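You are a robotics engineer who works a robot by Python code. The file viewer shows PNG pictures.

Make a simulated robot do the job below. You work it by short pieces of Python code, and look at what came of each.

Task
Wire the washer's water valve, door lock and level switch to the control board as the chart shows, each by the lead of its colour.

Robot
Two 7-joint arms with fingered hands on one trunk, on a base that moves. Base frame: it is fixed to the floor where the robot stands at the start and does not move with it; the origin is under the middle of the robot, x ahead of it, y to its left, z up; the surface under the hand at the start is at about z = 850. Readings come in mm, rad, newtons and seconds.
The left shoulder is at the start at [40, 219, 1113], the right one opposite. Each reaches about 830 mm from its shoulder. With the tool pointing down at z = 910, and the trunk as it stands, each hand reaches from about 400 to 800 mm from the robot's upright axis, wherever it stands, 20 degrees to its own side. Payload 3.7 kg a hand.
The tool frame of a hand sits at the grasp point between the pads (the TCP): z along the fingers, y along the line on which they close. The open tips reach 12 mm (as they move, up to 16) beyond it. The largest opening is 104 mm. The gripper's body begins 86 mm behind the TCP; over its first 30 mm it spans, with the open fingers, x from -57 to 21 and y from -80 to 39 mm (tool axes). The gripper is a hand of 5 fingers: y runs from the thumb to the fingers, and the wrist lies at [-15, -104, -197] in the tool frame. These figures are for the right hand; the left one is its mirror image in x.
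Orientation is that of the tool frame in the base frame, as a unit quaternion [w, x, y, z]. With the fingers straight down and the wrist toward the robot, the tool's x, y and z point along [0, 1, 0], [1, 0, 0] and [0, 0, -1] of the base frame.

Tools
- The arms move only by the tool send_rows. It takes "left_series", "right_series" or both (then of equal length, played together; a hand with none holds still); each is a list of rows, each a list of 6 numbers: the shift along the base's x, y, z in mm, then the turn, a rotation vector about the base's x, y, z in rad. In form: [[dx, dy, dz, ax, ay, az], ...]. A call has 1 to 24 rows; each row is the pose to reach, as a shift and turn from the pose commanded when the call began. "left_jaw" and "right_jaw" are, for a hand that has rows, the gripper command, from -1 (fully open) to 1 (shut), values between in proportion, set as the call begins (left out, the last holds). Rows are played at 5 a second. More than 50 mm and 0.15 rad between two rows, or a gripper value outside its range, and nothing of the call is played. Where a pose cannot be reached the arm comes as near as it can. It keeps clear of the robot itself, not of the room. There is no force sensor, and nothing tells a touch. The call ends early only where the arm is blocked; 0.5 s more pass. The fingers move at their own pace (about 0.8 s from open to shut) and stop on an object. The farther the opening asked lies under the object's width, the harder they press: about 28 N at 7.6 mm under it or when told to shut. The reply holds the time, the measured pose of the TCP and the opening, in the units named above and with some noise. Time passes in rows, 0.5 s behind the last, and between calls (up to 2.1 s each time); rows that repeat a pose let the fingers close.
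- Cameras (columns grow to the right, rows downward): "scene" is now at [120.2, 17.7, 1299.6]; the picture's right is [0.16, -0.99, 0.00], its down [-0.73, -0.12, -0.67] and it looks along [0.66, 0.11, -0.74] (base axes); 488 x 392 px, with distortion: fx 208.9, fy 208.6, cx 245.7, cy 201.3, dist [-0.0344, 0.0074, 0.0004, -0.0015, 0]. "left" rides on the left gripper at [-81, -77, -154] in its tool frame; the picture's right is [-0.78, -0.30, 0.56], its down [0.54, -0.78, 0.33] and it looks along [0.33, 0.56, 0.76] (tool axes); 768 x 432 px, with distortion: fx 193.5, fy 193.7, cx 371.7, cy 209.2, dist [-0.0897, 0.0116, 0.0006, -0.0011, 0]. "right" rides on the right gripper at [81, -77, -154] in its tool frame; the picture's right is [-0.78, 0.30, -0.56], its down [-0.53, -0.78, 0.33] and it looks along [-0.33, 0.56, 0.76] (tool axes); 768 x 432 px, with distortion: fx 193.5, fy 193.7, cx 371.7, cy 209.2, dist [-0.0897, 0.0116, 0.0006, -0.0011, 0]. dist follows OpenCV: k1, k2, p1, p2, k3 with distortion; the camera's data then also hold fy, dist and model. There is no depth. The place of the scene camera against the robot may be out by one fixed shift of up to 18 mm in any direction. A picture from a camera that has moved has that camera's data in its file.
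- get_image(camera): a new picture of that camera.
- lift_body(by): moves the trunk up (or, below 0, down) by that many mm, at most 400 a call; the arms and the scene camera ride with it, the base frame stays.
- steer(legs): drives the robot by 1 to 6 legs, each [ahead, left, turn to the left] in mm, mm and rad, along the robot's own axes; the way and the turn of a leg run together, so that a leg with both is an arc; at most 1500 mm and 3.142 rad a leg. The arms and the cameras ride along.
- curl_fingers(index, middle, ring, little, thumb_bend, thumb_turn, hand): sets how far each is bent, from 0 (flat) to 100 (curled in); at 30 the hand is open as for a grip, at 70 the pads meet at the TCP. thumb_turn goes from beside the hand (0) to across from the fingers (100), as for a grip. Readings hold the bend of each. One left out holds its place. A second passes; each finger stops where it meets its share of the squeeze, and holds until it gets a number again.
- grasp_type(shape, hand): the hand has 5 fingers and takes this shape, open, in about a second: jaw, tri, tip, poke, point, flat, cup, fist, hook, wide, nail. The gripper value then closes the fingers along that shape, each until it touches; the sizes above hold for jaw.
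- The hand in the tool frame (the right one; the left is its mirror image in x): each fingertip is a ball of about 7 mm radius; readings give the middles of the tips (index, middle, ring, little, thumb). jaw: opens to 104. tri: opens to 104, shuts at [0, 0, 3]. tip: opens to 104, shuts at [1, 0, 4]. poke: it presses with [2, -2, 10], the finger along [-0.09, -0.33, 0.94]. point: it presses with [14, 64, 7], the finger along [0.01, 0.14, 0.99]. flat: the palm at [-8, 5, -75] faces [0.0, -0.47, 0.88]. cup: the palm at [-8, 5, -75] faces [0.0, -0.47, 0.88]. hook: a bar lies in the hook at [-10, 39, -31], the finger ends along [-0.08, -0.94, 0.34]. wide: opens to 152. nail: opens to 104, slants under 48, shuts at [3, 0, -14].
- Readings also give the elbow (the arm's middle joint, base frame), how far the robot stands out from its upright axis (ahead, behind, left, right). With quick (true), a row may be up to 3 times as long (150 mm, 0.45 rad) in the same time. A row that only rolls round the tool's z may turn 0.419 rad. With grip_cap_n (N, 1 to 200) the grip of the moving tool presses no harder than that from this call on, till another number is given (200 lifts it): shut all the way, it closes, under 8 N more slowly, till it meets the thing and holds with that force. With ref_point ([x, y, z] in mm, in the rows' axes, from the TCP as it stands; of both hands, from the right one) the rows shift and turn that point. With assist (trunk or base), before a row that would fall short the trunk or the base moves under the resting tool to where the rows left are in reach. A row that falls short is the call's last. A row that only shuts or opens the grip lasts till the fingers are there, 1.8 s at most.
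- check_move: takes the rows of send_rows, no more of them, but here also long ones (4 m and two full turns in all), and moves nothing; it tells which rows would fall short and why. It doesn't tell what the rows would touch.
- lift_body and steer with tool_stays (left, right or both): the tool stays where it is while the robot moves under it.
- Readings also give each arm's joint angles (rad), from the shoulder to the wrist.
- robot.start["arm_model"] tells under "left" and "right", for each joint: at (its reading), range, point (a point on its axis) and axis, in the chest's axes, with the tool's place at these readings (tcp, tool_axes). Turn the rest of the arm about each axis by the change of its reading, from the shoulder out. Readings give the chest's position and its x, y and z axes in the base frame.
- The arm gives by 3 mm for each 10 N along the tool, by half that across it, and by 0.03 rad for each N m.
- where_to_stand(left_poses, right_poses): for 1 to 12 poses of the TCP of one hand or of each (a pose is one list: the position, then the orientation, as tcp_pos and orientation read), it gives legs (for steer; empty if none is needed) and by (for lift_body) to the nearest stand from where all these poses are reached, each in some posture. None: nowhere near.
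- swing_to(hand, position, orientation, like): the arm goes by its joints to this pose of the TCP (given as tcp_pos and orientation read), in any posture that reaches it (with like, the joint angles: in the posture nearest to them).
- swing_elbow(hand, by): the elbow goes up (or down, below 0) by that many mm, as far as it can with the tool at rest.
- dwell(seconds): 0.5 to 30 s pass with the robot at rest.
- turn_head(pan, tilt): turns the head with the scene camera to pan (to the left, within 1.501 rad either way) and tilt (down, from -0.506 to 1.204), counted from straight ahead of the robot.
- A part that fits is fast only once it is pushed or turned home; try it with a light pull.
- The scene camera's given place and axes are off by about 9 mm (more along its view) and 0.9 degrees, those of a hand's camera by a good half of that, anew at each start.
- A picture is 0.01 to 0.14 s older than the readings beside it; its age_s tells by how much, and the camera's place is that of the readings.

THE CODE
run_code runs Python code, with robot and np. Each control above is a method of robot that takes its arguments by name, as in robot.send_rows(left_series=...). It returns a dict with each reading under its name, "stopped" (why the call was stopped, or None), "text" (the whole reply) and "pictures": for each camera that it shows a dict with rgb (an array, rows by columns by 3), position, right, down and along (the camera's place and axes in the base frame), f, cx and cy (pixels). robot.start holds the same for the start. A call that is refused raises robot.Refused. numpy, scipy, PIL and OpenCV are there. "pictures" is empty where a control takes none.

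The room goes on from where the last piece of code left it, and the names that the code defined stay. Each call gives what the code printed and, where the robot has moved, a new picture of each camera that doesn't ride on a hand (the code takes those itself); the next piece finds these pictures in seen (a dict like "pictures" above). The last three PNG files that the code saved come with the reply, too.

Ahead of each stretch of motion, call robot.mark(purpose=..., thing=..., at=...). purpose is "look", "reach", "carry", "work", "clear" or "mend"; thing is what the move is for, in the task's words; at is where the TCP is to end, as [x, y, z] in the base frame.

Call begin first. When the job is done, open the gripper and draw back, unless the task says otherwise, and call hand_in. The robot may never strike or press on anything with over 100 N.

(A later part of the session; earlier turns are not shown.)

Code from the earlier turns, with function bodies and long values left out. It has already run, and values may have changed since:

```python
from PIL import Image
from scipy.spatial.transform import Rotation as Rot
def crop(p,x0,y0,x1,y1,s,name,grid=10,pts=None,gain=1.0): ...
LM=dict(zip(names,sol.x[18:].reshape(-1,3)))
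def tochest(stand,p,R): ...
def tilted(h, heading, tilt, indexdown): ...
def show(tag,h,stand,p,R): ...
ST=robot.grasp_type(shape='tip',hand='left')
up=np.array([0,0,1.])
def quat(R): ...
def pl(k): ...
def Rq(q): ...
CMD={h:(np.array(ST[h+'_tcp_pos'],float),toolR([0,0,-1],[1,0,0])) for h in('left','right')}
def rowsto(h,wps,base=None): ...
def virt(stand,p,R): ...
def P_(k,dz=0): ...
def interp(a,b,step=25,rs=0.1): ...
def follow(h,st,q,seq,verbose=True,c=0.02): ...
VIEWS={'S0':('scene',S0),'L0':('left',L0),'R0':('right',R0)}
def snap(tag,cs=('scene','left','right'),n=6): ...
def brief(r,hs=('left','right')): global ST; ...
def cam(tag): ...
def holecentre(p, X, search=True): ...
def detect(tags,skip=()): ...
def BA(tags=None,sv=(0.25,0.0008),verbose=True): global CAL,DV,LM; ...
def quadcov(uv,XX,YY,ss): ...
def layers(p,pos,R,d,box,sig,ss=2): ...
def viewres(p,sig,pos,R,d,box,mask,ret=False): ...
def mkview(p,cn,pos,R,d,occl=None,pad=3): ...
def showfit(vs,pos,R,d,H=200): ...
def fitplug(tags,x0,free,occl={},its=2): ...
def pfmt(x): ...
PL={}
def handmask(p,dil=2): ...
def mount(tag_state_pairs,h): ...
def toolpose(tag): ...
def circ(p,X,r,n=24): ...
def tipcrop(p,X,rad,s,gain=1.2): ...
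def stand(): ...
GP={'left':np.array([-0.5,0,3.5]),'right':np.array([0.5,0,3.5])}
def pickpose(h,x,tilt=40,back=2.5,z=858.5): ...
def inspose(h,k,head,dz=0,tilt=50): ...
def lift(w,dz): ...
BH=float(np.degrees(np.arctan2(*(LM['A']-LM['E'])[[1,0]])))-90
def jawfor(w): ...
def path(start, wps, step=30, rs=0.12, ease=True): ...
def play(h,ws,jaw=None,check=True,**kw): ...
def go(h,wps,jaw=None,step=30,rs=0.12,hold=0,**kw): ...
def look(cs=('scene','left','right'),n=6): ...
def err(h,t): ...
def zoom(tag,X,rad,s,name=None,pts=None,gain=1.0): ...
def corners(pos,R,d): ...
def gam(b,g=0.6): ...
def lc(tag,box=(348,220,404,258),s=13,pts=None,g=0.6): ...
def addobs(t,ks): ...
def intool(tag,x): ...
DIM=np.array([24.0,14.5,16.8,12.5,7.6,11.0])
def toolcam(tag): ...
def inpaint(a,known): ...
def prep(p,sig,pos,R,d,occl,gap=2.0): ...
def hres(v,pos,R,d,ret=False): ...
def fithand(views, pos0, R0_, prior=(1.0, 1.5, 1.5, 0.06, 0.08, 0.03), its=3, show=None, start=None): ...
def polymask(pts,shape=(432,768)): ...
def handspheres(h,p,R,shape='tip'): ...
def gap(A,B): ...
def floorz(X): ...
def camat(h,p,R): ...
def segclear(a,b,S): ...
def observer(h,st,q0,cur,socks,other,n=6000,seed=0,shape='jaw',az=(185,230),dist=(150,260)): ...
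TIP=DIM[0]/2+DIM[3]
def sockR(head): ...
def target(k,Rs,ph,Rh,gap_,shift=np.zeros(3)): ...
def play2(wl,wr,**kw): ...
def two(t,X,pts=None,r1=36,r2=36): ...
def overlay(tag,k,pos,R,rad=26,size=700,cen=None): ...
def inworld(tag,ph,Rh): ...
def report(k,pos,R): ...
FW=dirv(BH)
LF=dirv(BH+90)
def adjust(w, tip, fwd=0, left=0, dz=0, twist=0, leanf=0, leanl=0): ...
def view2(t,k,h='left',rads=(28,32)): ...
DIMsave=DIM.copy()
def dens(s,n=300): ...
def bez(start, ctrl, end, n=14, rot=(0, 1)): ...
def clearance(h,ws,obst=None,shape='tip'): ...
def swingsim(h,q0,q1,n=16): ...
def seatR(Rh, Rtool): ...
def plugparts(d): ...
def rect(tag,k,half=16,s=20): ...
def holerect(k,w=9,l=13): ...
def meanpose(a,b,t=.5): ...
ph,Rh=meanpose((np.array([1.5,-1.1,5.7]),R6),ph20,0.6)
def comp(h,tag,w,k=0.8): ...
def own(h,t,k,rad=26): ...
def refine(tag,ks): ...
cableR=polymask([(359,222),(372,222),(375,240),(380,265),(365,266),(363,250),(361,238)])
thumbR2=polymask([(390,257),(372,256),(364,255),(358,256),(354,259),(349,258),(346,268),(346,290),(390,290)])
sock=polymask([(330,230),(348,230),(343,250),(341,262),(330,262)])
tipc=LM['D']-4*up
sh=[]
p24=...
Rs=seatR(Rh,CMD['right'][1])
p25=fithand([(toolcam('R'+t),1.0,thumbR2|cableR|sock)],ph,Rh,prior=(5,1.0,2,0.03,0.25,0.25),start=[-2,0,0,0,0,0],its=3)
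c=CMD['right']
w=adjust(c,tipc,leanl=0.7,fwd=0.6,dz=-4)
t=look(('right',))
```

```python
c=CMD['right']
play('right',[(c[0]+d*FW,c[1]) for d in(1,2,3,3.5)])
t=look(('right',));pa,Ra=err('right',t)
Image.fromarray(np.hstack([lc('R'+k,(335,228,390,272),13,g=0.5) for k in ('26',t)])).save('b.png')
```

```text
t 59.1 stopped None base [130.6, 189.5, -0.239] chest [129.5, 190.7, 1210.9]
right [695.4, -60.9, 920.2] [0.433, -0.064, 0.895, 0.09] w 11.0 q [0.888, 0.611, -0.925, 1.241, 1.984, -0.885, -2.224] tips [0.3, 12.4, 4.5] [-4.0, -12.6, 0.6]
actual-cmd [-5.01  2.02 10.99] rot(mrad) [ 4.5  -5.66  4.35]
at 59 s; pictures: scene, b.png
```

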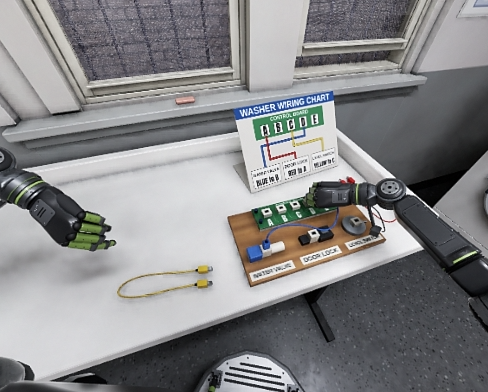

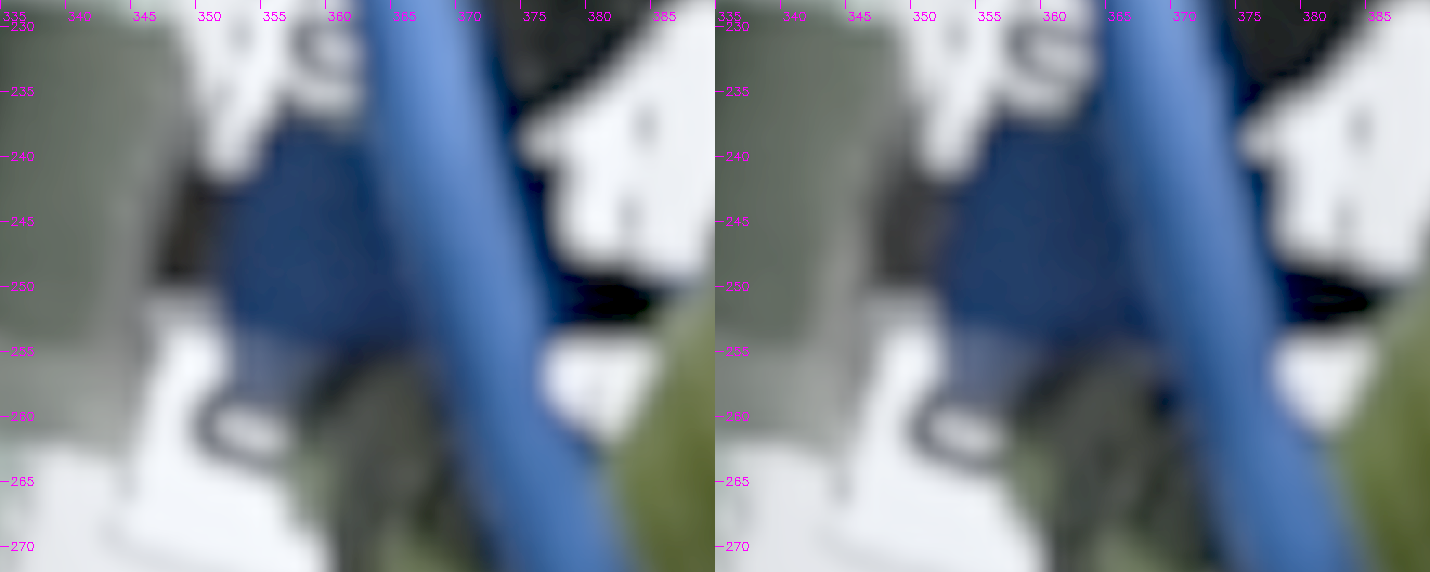

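```python
c=CMD['right'];pa,Ra=toolpose('R27')
free=(c[0]+10.5*up-4.2*FW+2.0*LF,c[1])
Rv=tilted('right',BH,14,True);pin=LM['D']+[0,0,5+15.5]
wv=(pin-Rv@GP['right'],Rv)
print(free[0],wv[0])
follow('right',stand(),np.array(ST['right_joint angles']),[free,wv,lift(wv,-15)])
ws=interp(c,free,4,0.1)
robot.mark(purpose='mend',thing='regrip the blue plug in socket D from above',at=[float(v) for v in wv[0]])
play('right',ws)
play('right',[free,free]+path(free,[wv],step=10,rs=0.1),jaw=jawfor(27))
t=look();pa,Ra=err('right',t)
Rs=seatR(Rh,CMD['right'][1]);pw=LM['D']+17*up
Image.fromarray(np.hstack([overlay('R'+t,None,None,Rs,36,cen=LM['D']+16*up),overlay('R'+t,'D',pw,Rs,36,cen=LM['D']+16*up)])).save('a.png')
crop(VIEWS['S'+t][1],280,165,360,225,16,'c.png',gain=1.2);crop(VIEWS['R'+t][1],0,0,768,432,2,'b.png',grid=50);
```

```text
[695.36 -61.76 921.29] [697.54 -60.34 925.35]
    0.53 0 [ 1.29  0.25 -1.1   0.6   1.77 -1.48 -1.86] elbow [ 341. -282.  -78.] wrist [ 626. -217.  -91.]
    0.53 0 [ 1.27  0.24 -1.1   0.56  1.77 -1.46 -1.9 ] elbow [ 340. -277.  -83.] wrist [ 626. -217. -106.]
t 60.1 stopped None base [130.8, 189.5, -0.238] chest [133.1, 189.7, 1211.0]
right [694.7, -61.7, 921.2] [0.428, -0.064, 0.897, 0.088] w 10.7 q [0.89, 0.625, -0.929, 1.271, 1.969, -0.88, -2.192] tips [1.0, 12.7, 3.7] [-2.7, -11.8, 1.3]
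t 63.8 stopped None base [130.7, 189.5, -0.239] chest [133.7, 190.4, 1211.1]
right [699.3, -59.8, 926.5] [0.123, -0.11, 0.986, 0.012] w 28.9 q [1.311, 0.278, -1.204, 0.637, 1.868, -1.438, -1.859] tips [0.1, 20.4, 4.1] [0.5, -22.1, 2.2]
actual-cmd [-0.89 -0.32  2.23] rot(mrad) [-5.16 -4.41 -1.33]
at 64 s; pictures: scene, a.png, c.png, b.png
```

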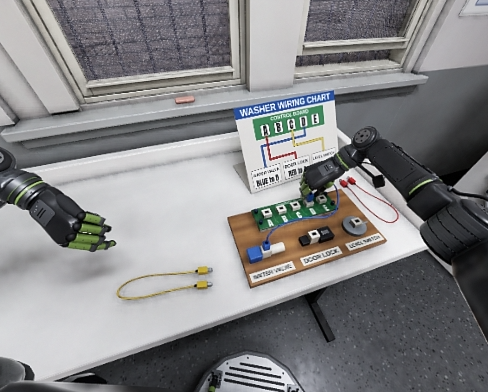

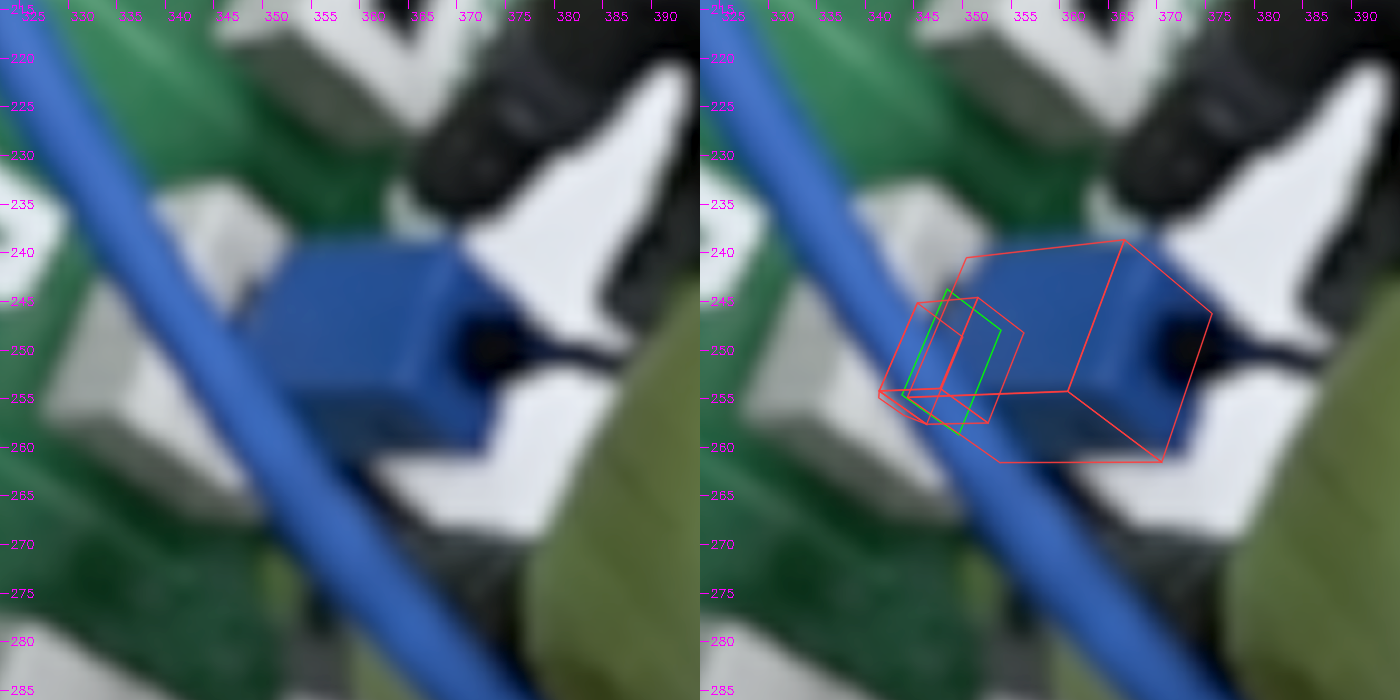

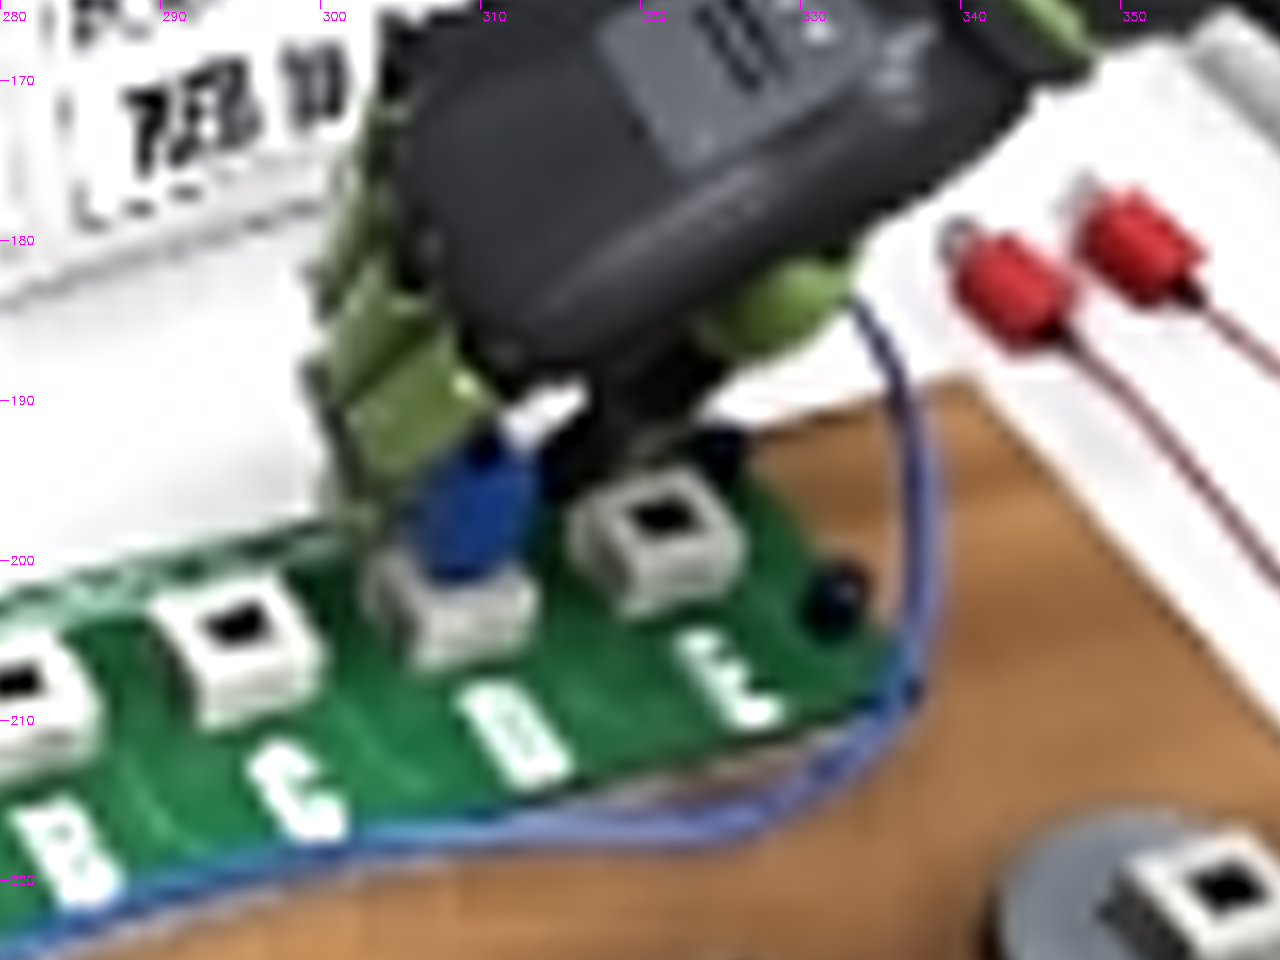

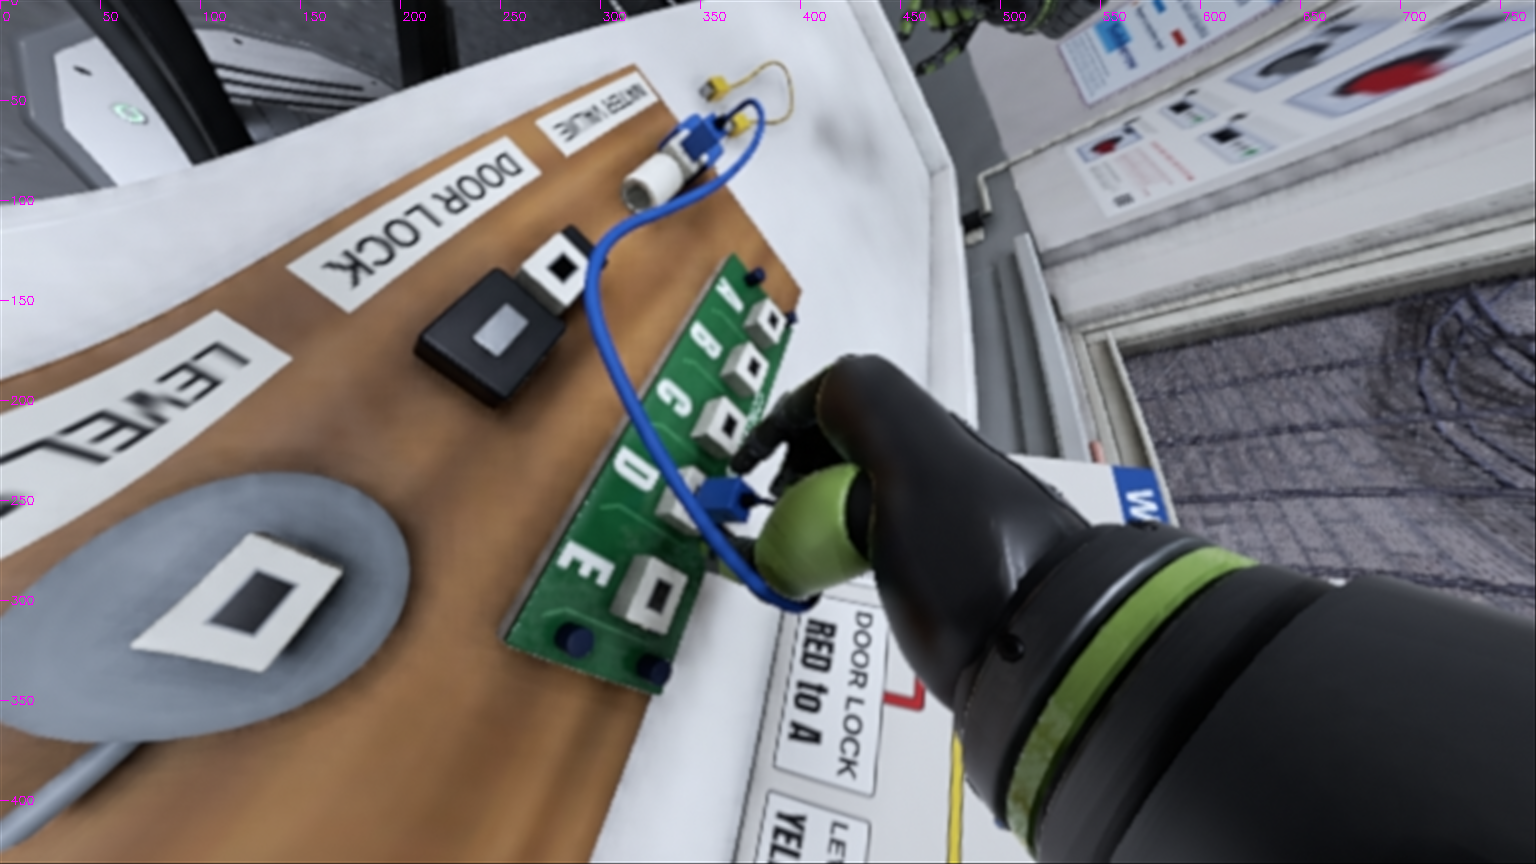

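```python
refine('R28',['A','B','C','E','DL','LS']);refine('S28',['A','B','C','E','DL','LS'])
cab=polymask([(322,210),(331,210),(347,244),(358,260),(380,285),(360,285),(344,262),(335,245)])
sh=[];DIM[3]=3.01
pw2,Rw2=fithand([(cam('R28'),1.0,cab),(cam('S28'),0.5,handmask(VIEWS['S28'][1],0))],pw,Rs,prior=(3,.6,.6,0.04,0.06,0.06),show=sh,its=4);DIM[:]=DIMsave;report('D',pw2,Rw2)
Image.fromarray(np.hstack([overlay('R28','D',pw,Rs,28,cen=LM['D']+16*up),overlay('R28','D',pw2,Rw2,28,cen=LM['D']+16*up)])).save('a.png')
tp,tR=toolpose('R28');tips=np.array(ST['right_fingertips'])[[0,4]];W=tp+tips@tR.T-LM['D'];print(np.c_[W@FW,W@LF,W[:,2]])
```

```text
R28 A shift 2.66 [ 0.25 -1.34]
R28 B shift 2.41 [ 0.34 -1.43]
R28 C shift 1.75 [ 0.36 -1.25]
R28 E shift 0.71 [ 0.39 -0.7 ]
R28 DL shift 2.35 [-0.15 -2.34]
R28 LS shift 1.29 [-1.77 -1.82]
dv [-0.37  1.2   1.09] [-1.6  -0.21 -0.42] res px [ 0.12  0.05  0.02  0.12 -0.03 -0.05 -0.22 -0.39  0.1   0.24  0.    0.15]
S28 A shift 0.33 [0.08 0.06]
S28 B shift 0.45 [ 0.13 -0.03]
S28 C shift 0.58 [0.18 0.  ]
S28 E shift 0.34 [0.07 0.06]
S28 DL shift 0.47 [0.16 0.  ]
S28 LS shift 0.46 [ 0.14 -0.01]
dv [-0.07 -0.    0.01] [ 0.09 -0.43  0.12] res px [ 0.03 -0.04 -0.01  0.04 -0.06  0.01  0.05 -0.05 -0.03  0.01 -0.    0.02]
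shift [-1.58 -0.98 -0.18] rot deg [-0.77 -0.97  6.18] sd [0.33 0.27 0.19] [0.91 0.71 0.93] rms 0.61
tip: fwd -1.66 left 0.21 up -5.78 | axis lean fwd -6.2 left 0.9 deg | twist 0.8
[[  1.44  20.73  20.48]
 [  0.49 -21.75  22.53]]
at 64 s; pictures: a.png
```

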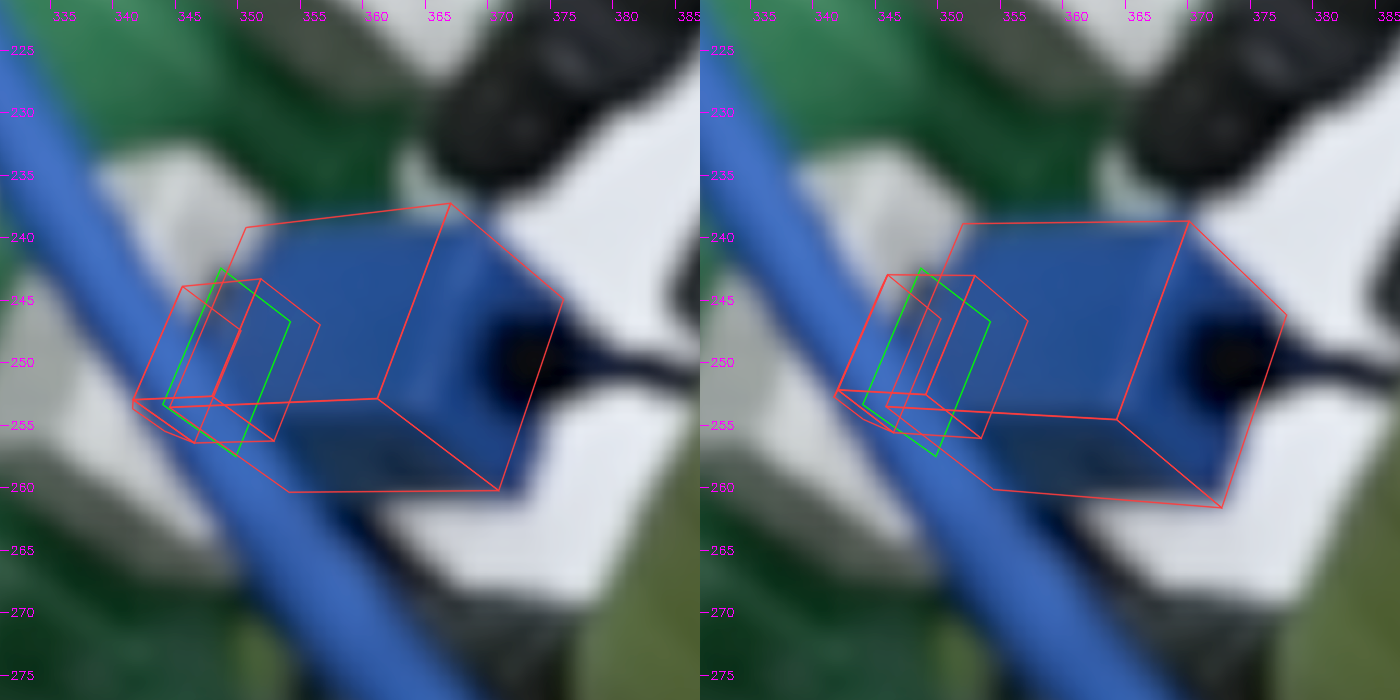

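```python
c=CMD['right'];c=(c[0]+0.4*LF,c[1])
play('right',[c],jaw=1.0)
w=adjust(c,LM['D']-2*up,leanf=4.5)
robot.mark(purpose='work',thing='blue lead into socket D',at=[float(v) for v in lift(w,-8)[0]])
play('right',interp(c,w,1,0.04)+[(w[0]-d*up+0.18*d*FW,w[1]) for d in(2,4,6,8)])
t=look(('right','scene'));pa,Ra=err('right',t);refine('R'+t,['A','B','C','E','DL','LS'])
tp,tR=toolpose('R'+t);tips=np.array(ST['right_fingertips'])[[0,4]];W=tp+tips@tR.T-LM['D'];print(np.c_[W@FW,W@LF,W[:,2]])
Image.fromarray(np.hstack([overlay('R'+t,None,None,Rs,28,cen=LM['D']+16*up),overlay('R'+t,'D',LM['D']+13.3*up,Rs,28,cen=LM['D']+16*up)])).save('a.png')
```

```text
t 65.6 stopped None base [130.7, 189.5, -0.239] chest [133.5, 190.3, 1211.1]
right [698.9, -59.5, 926.2] [0.123, -0.11, 0.986, 0.013] w 9.2 q [1.309, 0.279, -1.203, 0.639, 1.868, -1.438, -1.857] tips [0.2, 10.9, 4.2] [-0.8, -15.6, 2.9]
t 67.3 stopped None base [130.6, 189.5, -0.239] chest [131.5, 190.3, 1211.8]
right [696.5, -59.4, 925.2] [0.164, -0.106, 0.981, 0.016] w 9.3 q [1.26, 0.361, -1.176, 0.803, 1.857, -1.349, -1.841] tips [0.2, 10.9, 4.2] [-1.1, -13.6, 1.9]
actual-cmd [-1.97  0.29  6.68] rot(mrad) [-0.84 -9.42 -3.5 ]
R29 A shift 1.37 [-0.39 -0.82]
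R29 B shift 1.26 [-0.39 -0.83]
R29 C shift 1.16 [-0.48 -0.73]
R29 E shift 1.11 [-0.7  -0.65]
R29 DL shift 0.82 [-0.58 -0.86]
R29 LS shift 1.03 [-0.6  -2.04]
dv [ 0.59  0.62 -0.13] [-1.11 -0.07 -0.63] res px [ 0.04  0.21 -0.01  0.16  0.01 -0.02  0.07 -0.36  0.05 -0.04 -0.04  0.14]
[[ -0.23  12.63  18.65]
 [  0.15 -11.87  21.35]]
at 67 s; pictures: scene, a.png
```

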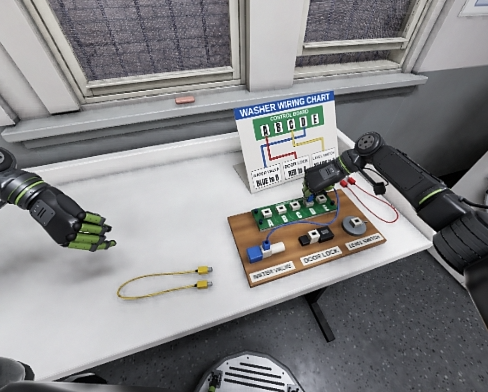

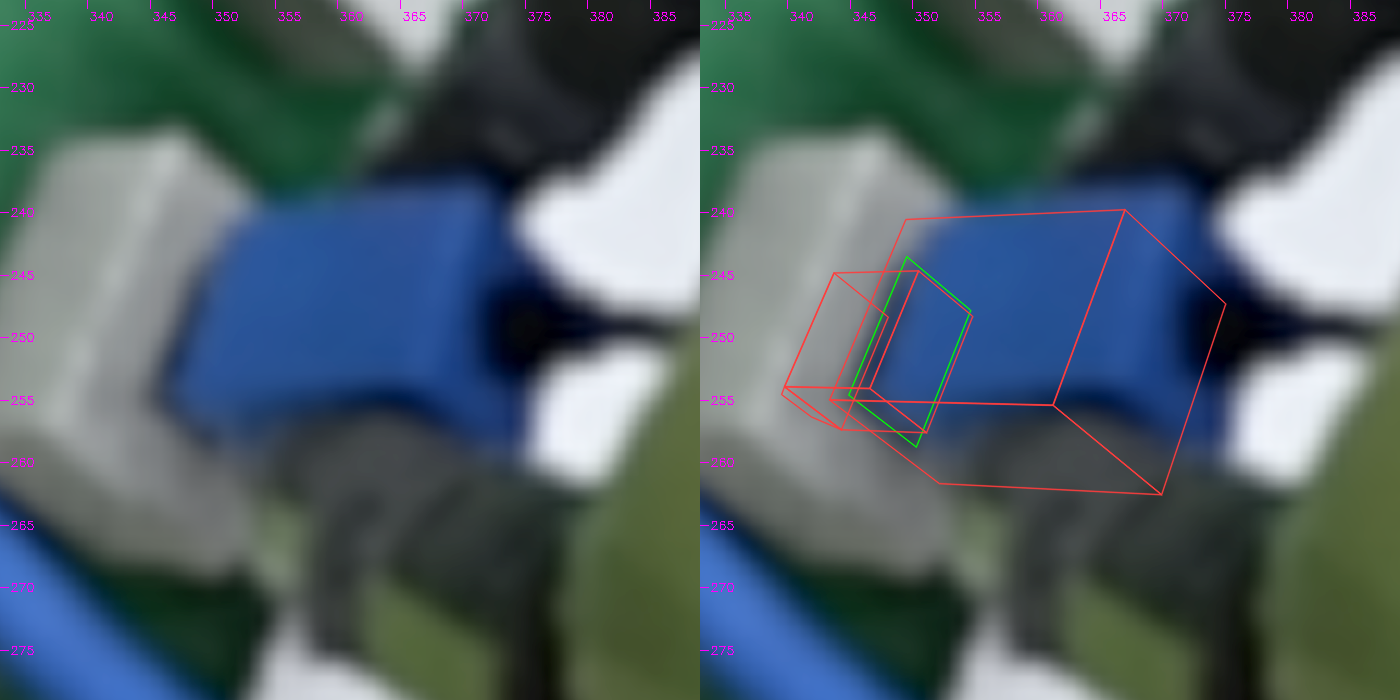

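```python
thumbR3=polymask([(390,259),(372,258),(366,254.5),(358,254.5),(353,258),(349,262),(346,268),(346,290),(390,290)])
def standfit(tags,k,gap0,Rs,occ,prior=(4,.7,.7,0.04,0.1,0.1),show=None):
    DIM[3]=3.01
    try:pw2,Rw2=fithand([(cam(t),0.5 if t[0]=='S' else 1.0,o) for t,o in zip(tags,occ)],LM[k]+(12+gap0)*up,Rs,prior=prior,show=show,its=4)
    finally:DIM[:]=DIMsave
    report(k,pw2,Rw2);b=pw2+Rw2[:,0]*12-LM[k];print('body foot: fwd %.1f left %.1f gap %.1f'%(b@FW,b@LF,b[2]));return pw2,Rw2
sh=[]
pw2,Rw2=standfit(['R29'],'D',6,Rs,[thumbR3],show=sh)
pw3,Rw3=standfit(['R29','S29'],'D',6,Rs,[thumbR3,handmask(VIEWS['S29'][1],0)],show=sh)
Image.fromarray(np.hstack([overlay('R29','D',LM['D']+18.5*up,Rs,24,cen=LM['D']+16*up),overlay('R29','D',pw2,Rw2,24,cen=LM['D']+16*up)])).save('a.png')
Image.fromarray(np.hstack(sh)).save('b.png')
```

```text
shift [-0.27  0.79  0.79] rot deg [1.56 5.95 6.73] sd [0.55 0.51 0.35] [1.36 0.97 1.18] rms 0.52
tip: fwd -3.69 left -1.70 up -5.92 | axis lean fwd -6.8 left -5.8 deg | twist -1.9
body foot: fwd -2.2 left -0.4 gap 6.4
shift [-0.4   0.96  0.72] rot deg [1.61 5.64 6.52] sd [0.35 0.32 0.22] [1.33 0.92 1.14] rms 0.55
tip: fwd -3.77 left -1.64 up -5.82 | axis lean fwd -6.6 left -5.5 deg | twist -1.9
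body foot: fwd -2.3 left -0.4 gap 6.5
at 67 s; pictures: a.png, b.png
```

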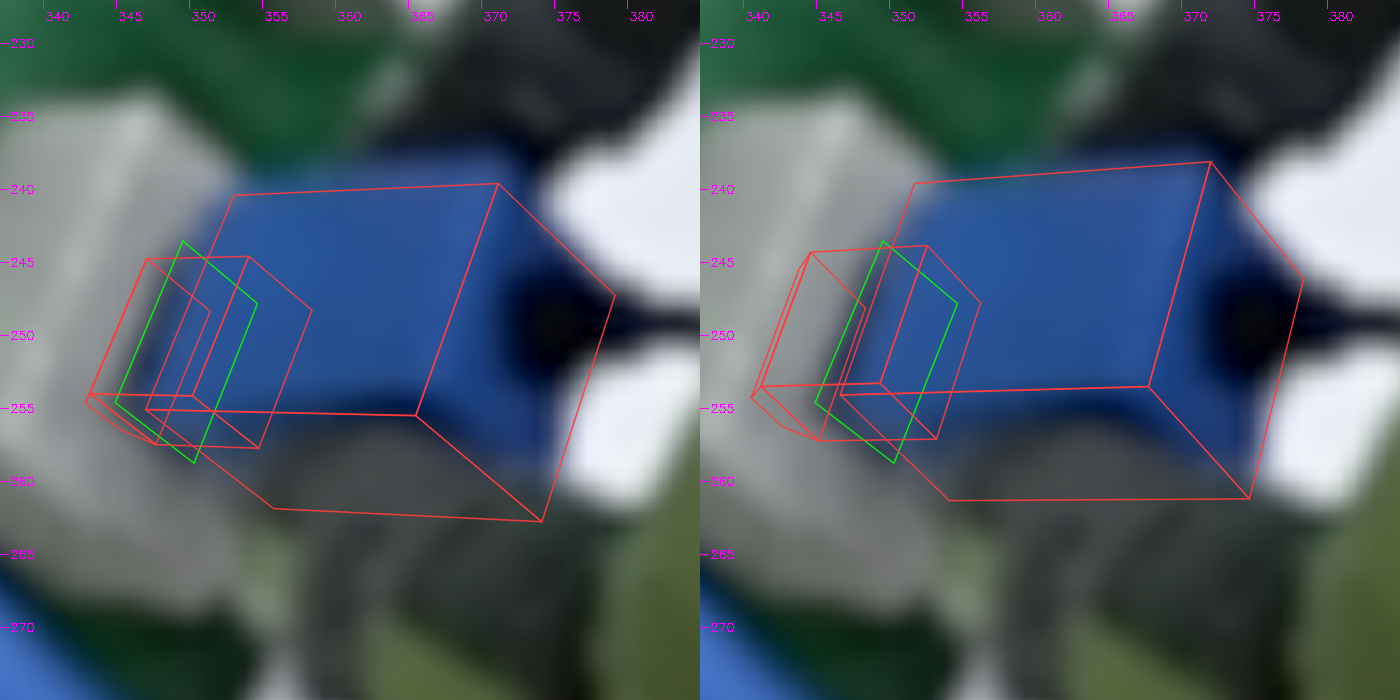

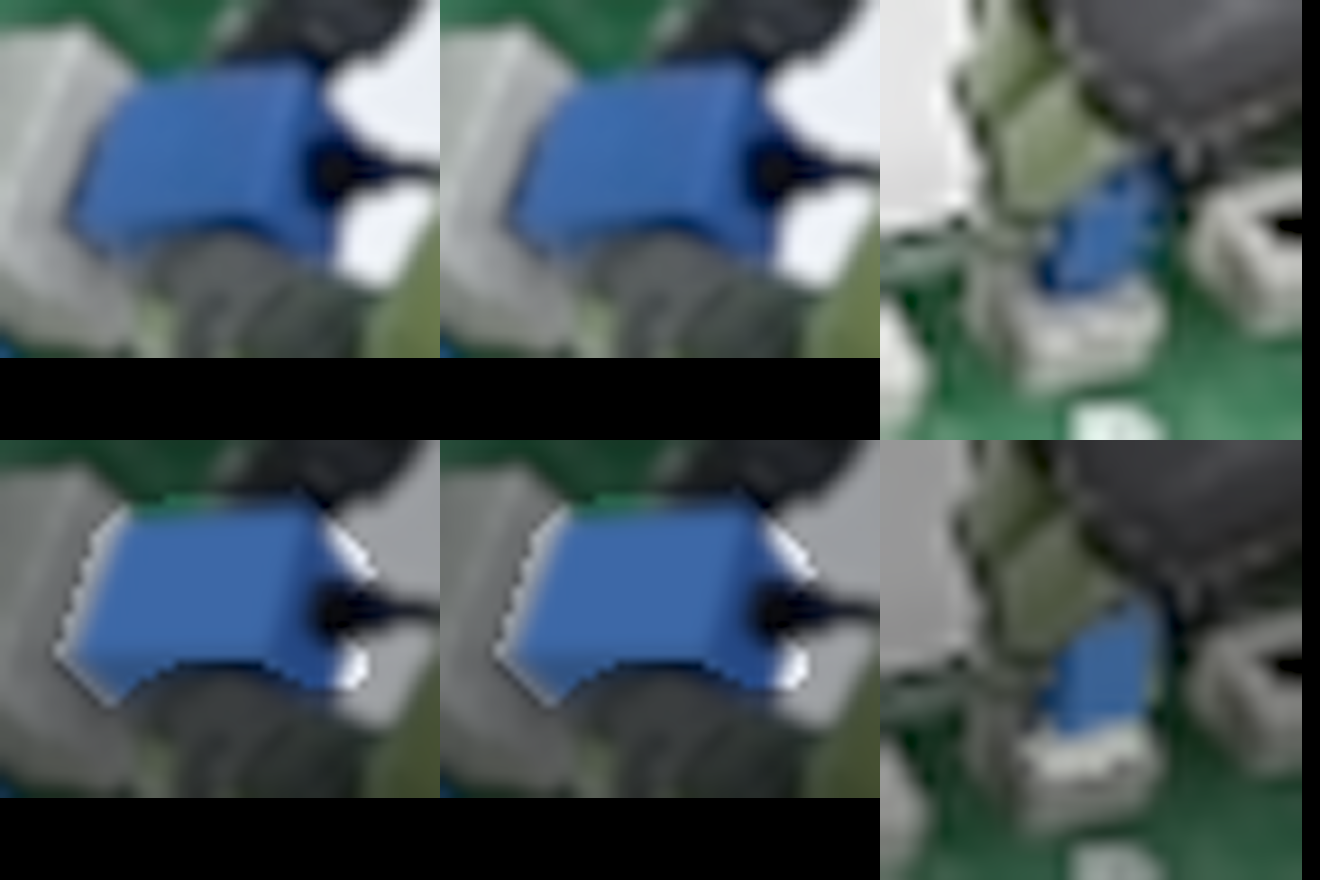

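```python
c=CMD['right']
w=adjust(c,LM['D']-3*up-6.7*up,leanl=5)
play('right',interp(c,w,1,0.045)+[(w[0]-d*up+0.18*d*FW,w[1]) for d in(2,4,5)])
def standcheck(t,k,gap0=3,occ=None):
    tag='R'+t;refine(tag,[s for s in ['A','B','C','E','DL','LS'] if s!=k])
    tp,tR=toolpose(tag);tips=np.array(ST['right_fingertips'])[[0,4]];W=tp+tips@tR.T-LM[k];print(np.c_[W@FW,W@LF,W[:,2]])
    a=standfit([tag],k,gap0,Rs,[thumbR3],prior=(5,.4,.5,0.04,0.1,0.05))
    Image.fromarray(np.hstack([overlay(tag,k,LM[k]+13.3*up,Rs,24,cen=LM[k]+16*up),overlay(tag,k,*a,24,cen=LM[k]+16*up)])).save('a.png')
t=look(('right','scene'));pa,Ra=err('right',t);standcheck(t,'D')
```

```text
t 69.0 stopped None base [130.6, 189.5, -0.239] chest [130.0, 190.2, 1211.9]
right [697.2, -61.3, 919.1] [0.156, -0.099, 0.981, 0.061] w 9.3 q [1.251, 0.311, -1.131, 0.642, 1.915, -1.41, -1.943] tips [1.0, 11.6, 4.0] [-1.1, -13.6, 1.9]
actual-cmd [-1.62  1.49  6.48] rot(mrad) [ 1.19 -1.44 -4.97]
R30 A shift 1.16 [-0.02 -0.65]
R30 B shift 1.44 [ 0.09 -0.89]
R30 C shift 1.26 [ 0.12 -0.95]
R30 E shift 1.4 [ 0.28 -1.67]
R30 DL shift 1.29 [ 1.07 -0.35]
R30 LS shift 2.02 [ 4.73 -4.99]
dv [ 0.16  1.01 -1.49] [-0.3  -1.23 -1.16] res px [ 0.16  0.18  0.05  0.22  0.03  0.   -0.03 -0.33 -0.1  -0.22 -0.01  0.21]
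[[ -0.52  11.37  14.61]
 [  0.69 -13.97  15.09]]
shift [ 1.52  0.04 -0.2 ] rot deg [-0.36  0.8   3.04] sd [0.35 0.33 0.26] [1.14 0.79 1.02] rms 0.47
tip: fwd -1.34 left -0.54 up -10.98 | axis lean fwd -3.0 left -0.8 deg | twist 0.3
body foot: fwd -0.7 left -0.4 gap 1.5
at 69 s; pictures: scene, a.png
```

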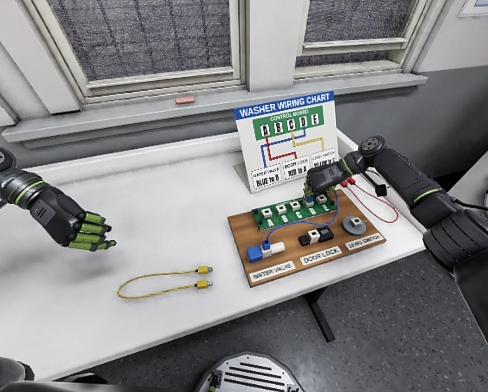

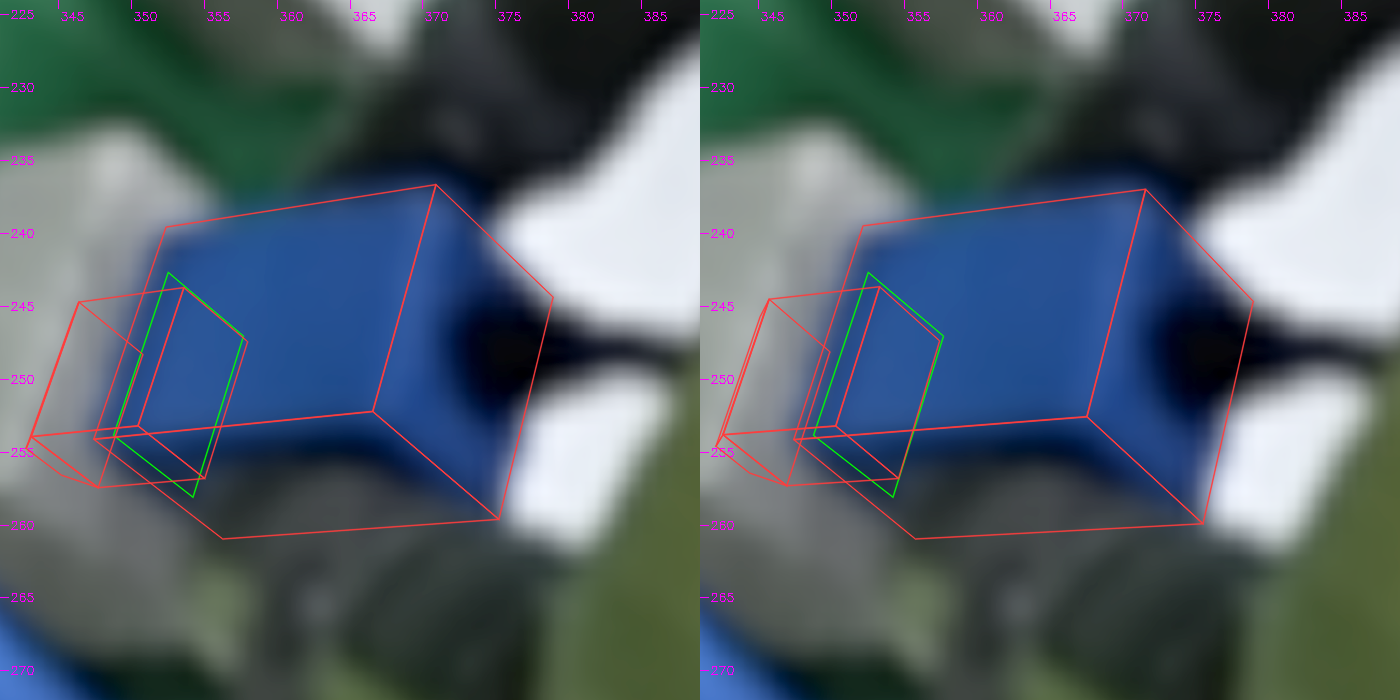

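```python
c=CMD['right']
play('right',[lift(c,-1.2),lift(c,-2.4)])
t=look(('right',));pa,Ra=err('right',t);standcheck(t,'D',1.5)
c=CMD['right']
w=(c[0]+12*up-1.8*FW+1.0*LF,c[1])
robot.mark(purpose='work',thing='light pull on the blue plug in socket D',at=[float(v) for v in w[0]])
play('right',interp(c,w,3.1,0.1))
t=look(('right','scene'));pa,Ra=err('right',t);standcheck(t,'D',1.5)
```

```text
t 69.6 stopped None base [130.6, 189.5, -0.239] chest [129.8, 190.2, 1212.0]
right [697.3, -61.2, 918.9] [0.157, -0.099, 0.981, 0.06] w 9.2 q [1.251, 0.311, -1.129, 0.641, 1.915, -1.41, -1.943] tips [1.0, 11.6, 4.0] [-1.1, -13.6, 1.9]
actual-cmd [-1.58  1.48  8.6 ] rot(mrad) [ 1.13 -2.67 -4.99]
R31 A shift 1.03 [-0.07 -0.62]
R31 B shift 1.3 [ 0.02 -0.85]
R31 C shift 1.1 [ 0.02 -0.88]
R31 E shift 1.38 [ 0.13 -1.66]
R31 DL shift 1.18 [ 1.07 -0.17]
R31 LS shift 1.97 [ 4.86 -4.84]
dv [ 0.22  0.87 -1.58] [-0.55 -1.07 -1.26] res px [ 0.14  0.21  0.05  0.25  0.05  0.    0.03 -0.29 -0.16 -0.26 -0.01  0.18]
[[ -0.54  11.39  14.48]
 [  0.67 -13.95  14.97]]
shift [ 0.1  -0.02 -0.18] rot deg [-0.1   1.43  3.95] sd [0.35 0.33 0.26] [1.18 0.85 1.07] rms 0.47
tip: fwd -1.67 left -0.79 up -11.03 | axis lean fwd -3.9 left -1.4 deg | twist 0.1
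body foot: fwd -0.8 left -0.5 gap 1.4
t 70.7 stopped None base [130.7, 189.5, -0.239] chest [134.2, 189.6, 1211.1]
right [695.9, -62.3, 920.3] [0.153, -0.1, 0.981, 0.059] w 8.8 q [1.248, 0.326, -1.127, 0.682, 1.906, -1.408, -1.915] tips [1.0, 11.6, 4.0] [-1.1, -13.6, 1.9]
actual-cmd [-0.16  0.55 -1.93] rot(mrad) [-3.89  2.75 -2.86]
R32 A shift 1.33 [-0.12 -0.81]
R32 B shift 1.43 [-0.01 -0.96]
R32 C shift 1.23 [ 0.03 -0.98]
R32 E shift 1.13 [ 0.25 -1.34]
R32 DL shift 0.94 [ 0.77 -0.27]
R32 LS shift 1.46 [ 2.88 -3.62]
dv [ 0.13  0.86 -0.96] [-0.66 -0.77 -0.3 ] res px [ 0.17  0.27  0.07  0.28  0.04  0.1  -0.07 -0.26 -0.22 -0.4   0.06  0.17]
[[ -0.87  11.51  15.51]
 [  0.38 -13.82  16.07]]
shift [ 0.27  0.01 -0.05] rot deg [0.13 2.24 3.93] sd [0.35 0.33 0.26] [1.16 0.8  1.  ] rms 0.47
tip: fwd -1.68 left -1.01 up -11.19 | axis lean fwd -3.9 left -2.2 deg | twist -0.2
body foot: fwd -0.8 left -0.5 gap 1.3
at 71 s; pictures: scene, a.png
```

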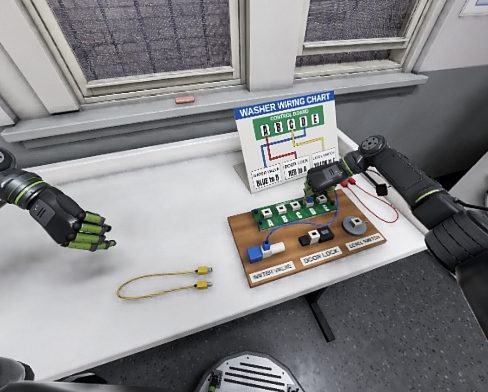

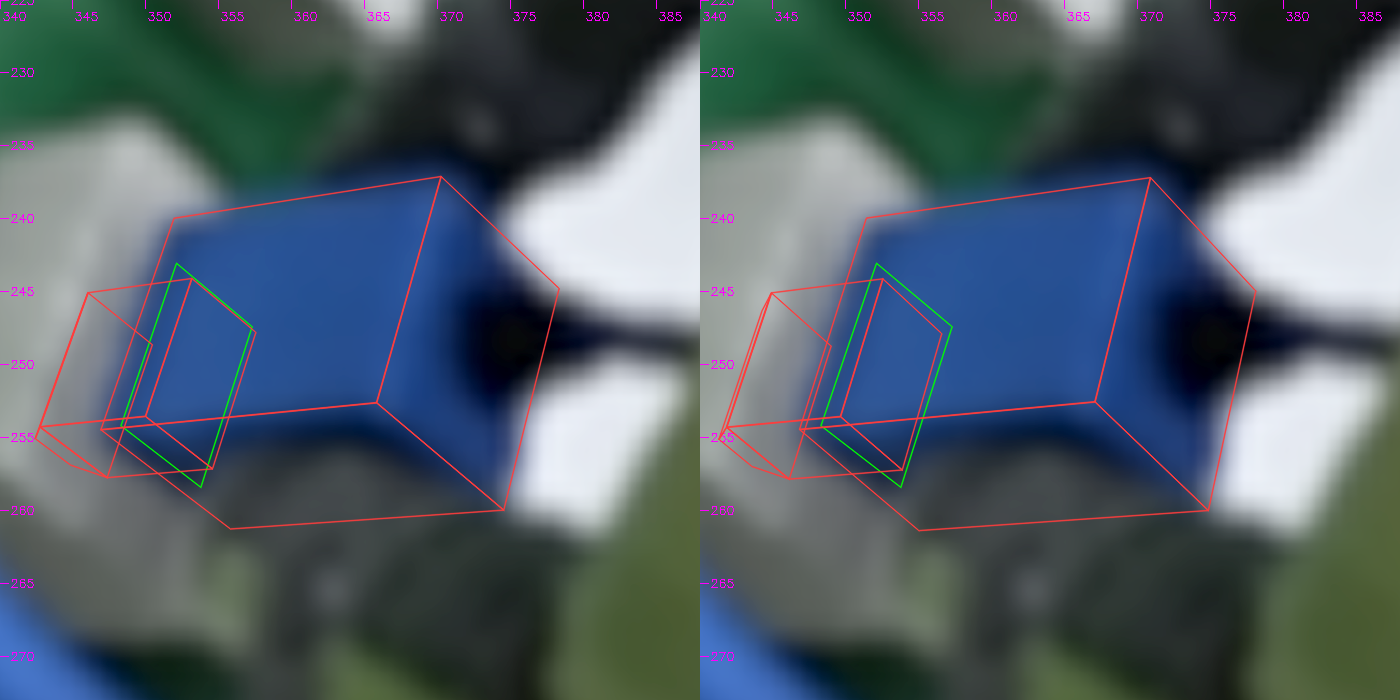

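```python
for k in('y1','y2'):
    x0=PL[k].copy();x0[6:]=DIM;x0[2]=858.6;x0[4]=0
    x,e,vs=fitplug(['R16','L4','L15','S15'],x0,[0,1,3],its=1);print(k,pfmt(x),e);PL[k]=x
gr1=pickpose('right',PL['r1'],z=859.5,back=3);gr2=pickpose('right',np.r_[815,-282,858,np.radians(-5)],z=859.5)
gy1=pickpose('left',PL['y1'],z=859.5,back=3);gy2=pickpose('left',PL['y2'],z=859.5,back=3)
def summ(h,st,q,seq,names):
    o=follow(h,st,np.array(q),seq,False);return ' '.join(f'{n}:{a[0]:.2f}'+('!' if a[1]>3 else '') for n,a in zip(names,o) if n),o
c=lift(CMD['right'],100);qr=follow('right',stand(),np.array(ST['right_joint angles']),[CMD['right'],c],False)[0][2];ql=np.array(ST['left_joint angles'])
def ride(w,st):
    pc,Rc_=tochest(stand(),*w);Rz=Rot.from_euler('z',st[2]).as_matrix();return Rz@pc+[st[0],st[1],st[3]],Rz@Rc_
for st in[(200,10,-0.1,1211),(200,10,-0.3,1211),(200,10,0.1,1211),(180,60,-0.25,1211),(215,-60,0,1211),(190,-60,-0.2,1211)]:
    print(st,'right hand rides to',np.round(ride(c,st)[0]),'left',np.round(ride(CMD['left'],st)[0]))
    for hd in(90,-90):
        s,o=summ('right',st,qr,[ride(c,st),lift(gr1,100),gr1,lift(gr1,110),inspose('right','DL',hd,60),inspose('right','DL',hd),inspose('right','DL',hd,80),lift(gr2,100),gr2,lift(gr2,120),inspose('right','A',-90,70),inspose('right','A',-90)],['to','r1','','>','DL','','>','r2','','>','A'])
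        print('  R',hd,s)
    for hd in(-90,90):
        s,o=summ('left',st,ql,[ride(CMD['left'],st),lift(gy1,100),gy1,lift(gy1,130),inspose('left','C',hd,70),inspose('left','C',hd),inspose('left','C',hd,100),lift(gy2,120),gy2,lift(gy2,130),inspose('left','LS',hd,70),inspose('left','LS',hd)],['to','y1','','>','C','','>','y2','','>','LS'])
        print('  L',hd,s)
```

```text
y1 pos [508.06 285.16 858.6 ] yaw/roll/pitch [-90.34   0.     0.  ] dims [24.  14.5 16.8 12.5  7.6 11. ] 14.49714212300601
y2 pos [468.09 285.82 858.6 ] yaw/roll/pitch [-91.71   0.     0.  ] dims [24.  14.5 16.8 12.5  7.6 11. ] 11.723298424433608
(200, 10, -0.1, 1211) right hand rides to [ 795. -160. 1022.] left [ 557.  343. 1020.]
  R 90 to:0.00! r1:0.00! >:0.00! DL:0.18 >:0.00! r2:0.00! >:0.00! A:0.00!
  R -90 to:0.00! r1:0.00! >:0.00! DL:0.00! >:0.00! r2:0.00! >:0.00! A:0.00!
  L -90 to:0.17 y1:0.10 >:0.00! C:0.44 >:0.09 y2:0.12 >:0.04 LS:0.57
  L 90 to:0.17 y1:0.10 >:0.00! C:0.07 >:0.00! y2:0.10 >:0.00! LS:0.00!
(200, 10, -0.3, 1211) right hand rides to [ 749. -275. 1022.] left [ 616.  266. 1020.]
  R 90 to:0.55 r1:0.56 >:0.00! DL:0.00! >:0.00! r2:0.40 >:0.00! A:0.00!
  R -90 to:0.55 r1:0.56 >:0.06 DL:0.03 >:0.06 r2:0.40 >:0.00! A:0.00!
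  L -90 to:0.15 y1:0.12 >:0.00! C:0.51 >:0.09 y2:0.12 >:0.00 LS:0.81
  L 90 to:0.15 y1:0.12 >:0.00! C:0.00! >:0.00! y2:0.00! >:0.00! LS:0.00!
(200, 10, 0.1, 1211) right hand rides to [ 817.  -39. 1022.] left [ 483.  407. 1020.]
  R 90 to:0.00! r1:0.00! >:0.00! DL:0.26 >:0.00! r2:0.02 >:0.00! A:0.00!
  R -90 to:0.00! r1:0.00! >:0.00! DL:0.00! >:0.00! r2:0.01 >:0.00! A:0.00!
  L -90 to:0.23 y1:0.29 >:0.22 C:0.31 >:0.15 y2:0.18 >:0.12 LS:0.31
  L 90 to:0.23 y1:0.29 >:0.00! C:0.00! >:0.00! y2:0.05 >:0.00! LS:0.00!
(180, 60, -0.25, 1211) right hand rides to [ 743. -197. 1022.] left [ 582.  336. 1020.]
  R 90 to:0.55 r1:0.63 >:0.00 DL:0.01 >:0.01 r2:0.50 >:0.00! A:0.00!
  R -90 to:0.55 r1:0.63 >:0.20 DL:0.19 >:0.23 r2:0.49 >:0.00! A:0.00!
  L -90 to:0.05 y1:0.09 >:0.02 C:0.73 >:0.00! y2:0.00 >:0.00! LS:0.66
  L 90 to:0.05 y1:0.09 >:0.00! C:0.00! >:0.00! y2:0.00 >:0.00! LS:0.00!
(215, -60, 0, 1211) right hand rides to [ 824. -170. 1022.] left [ 537.  307. 1020.]
  R 90 to:0.00 r1:0.00 >:0.00! DL:0.32 >:0.00! r2:0.06 >:0.00! A:0.00!
  R -90 to:0.00 r1:0.00 >:0.00! DL:0.00! >:0.00! r2:0.08 >:0.00! A:0.00!
  L -90 to:0.23 y1:0.16 >:0.00! C:0.36 >:0.31 y2:0.34 >:0.22 LS:0.65
  L 90 to:0.23 y1:0.16 >:0.01 C:0.15 >:0.00! y2:0.17 >:0.00! LS:0.00!
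(190, -60, -0.2, 1211) right hand rides to [ 765. -289. 1022.] left [ 578.  236. 1020.]
  R 90 to:0.46 r1:0.51 >:0.00! DL:0.00! >:0.00! r2:0.28 >:0.00! A:0.00!
  R -90 to:0.46 r1:0.51 >:0.00! DL:0.00! >:0.00! r2:0.34 >:0.00! A:0.00!
  L -90 to:0.24 y1:0.18 >:0.00! C:0.38 >:0.33 y2:0.35 >:0.21 LS:0.74
  L 90 to:0.24 y1:0.18 >:0.00! C:0.22 >:0.00! y2:0.19 >:0.00! LS:0.00!
at 71 s; pictures: none, as the robot has not moved
```

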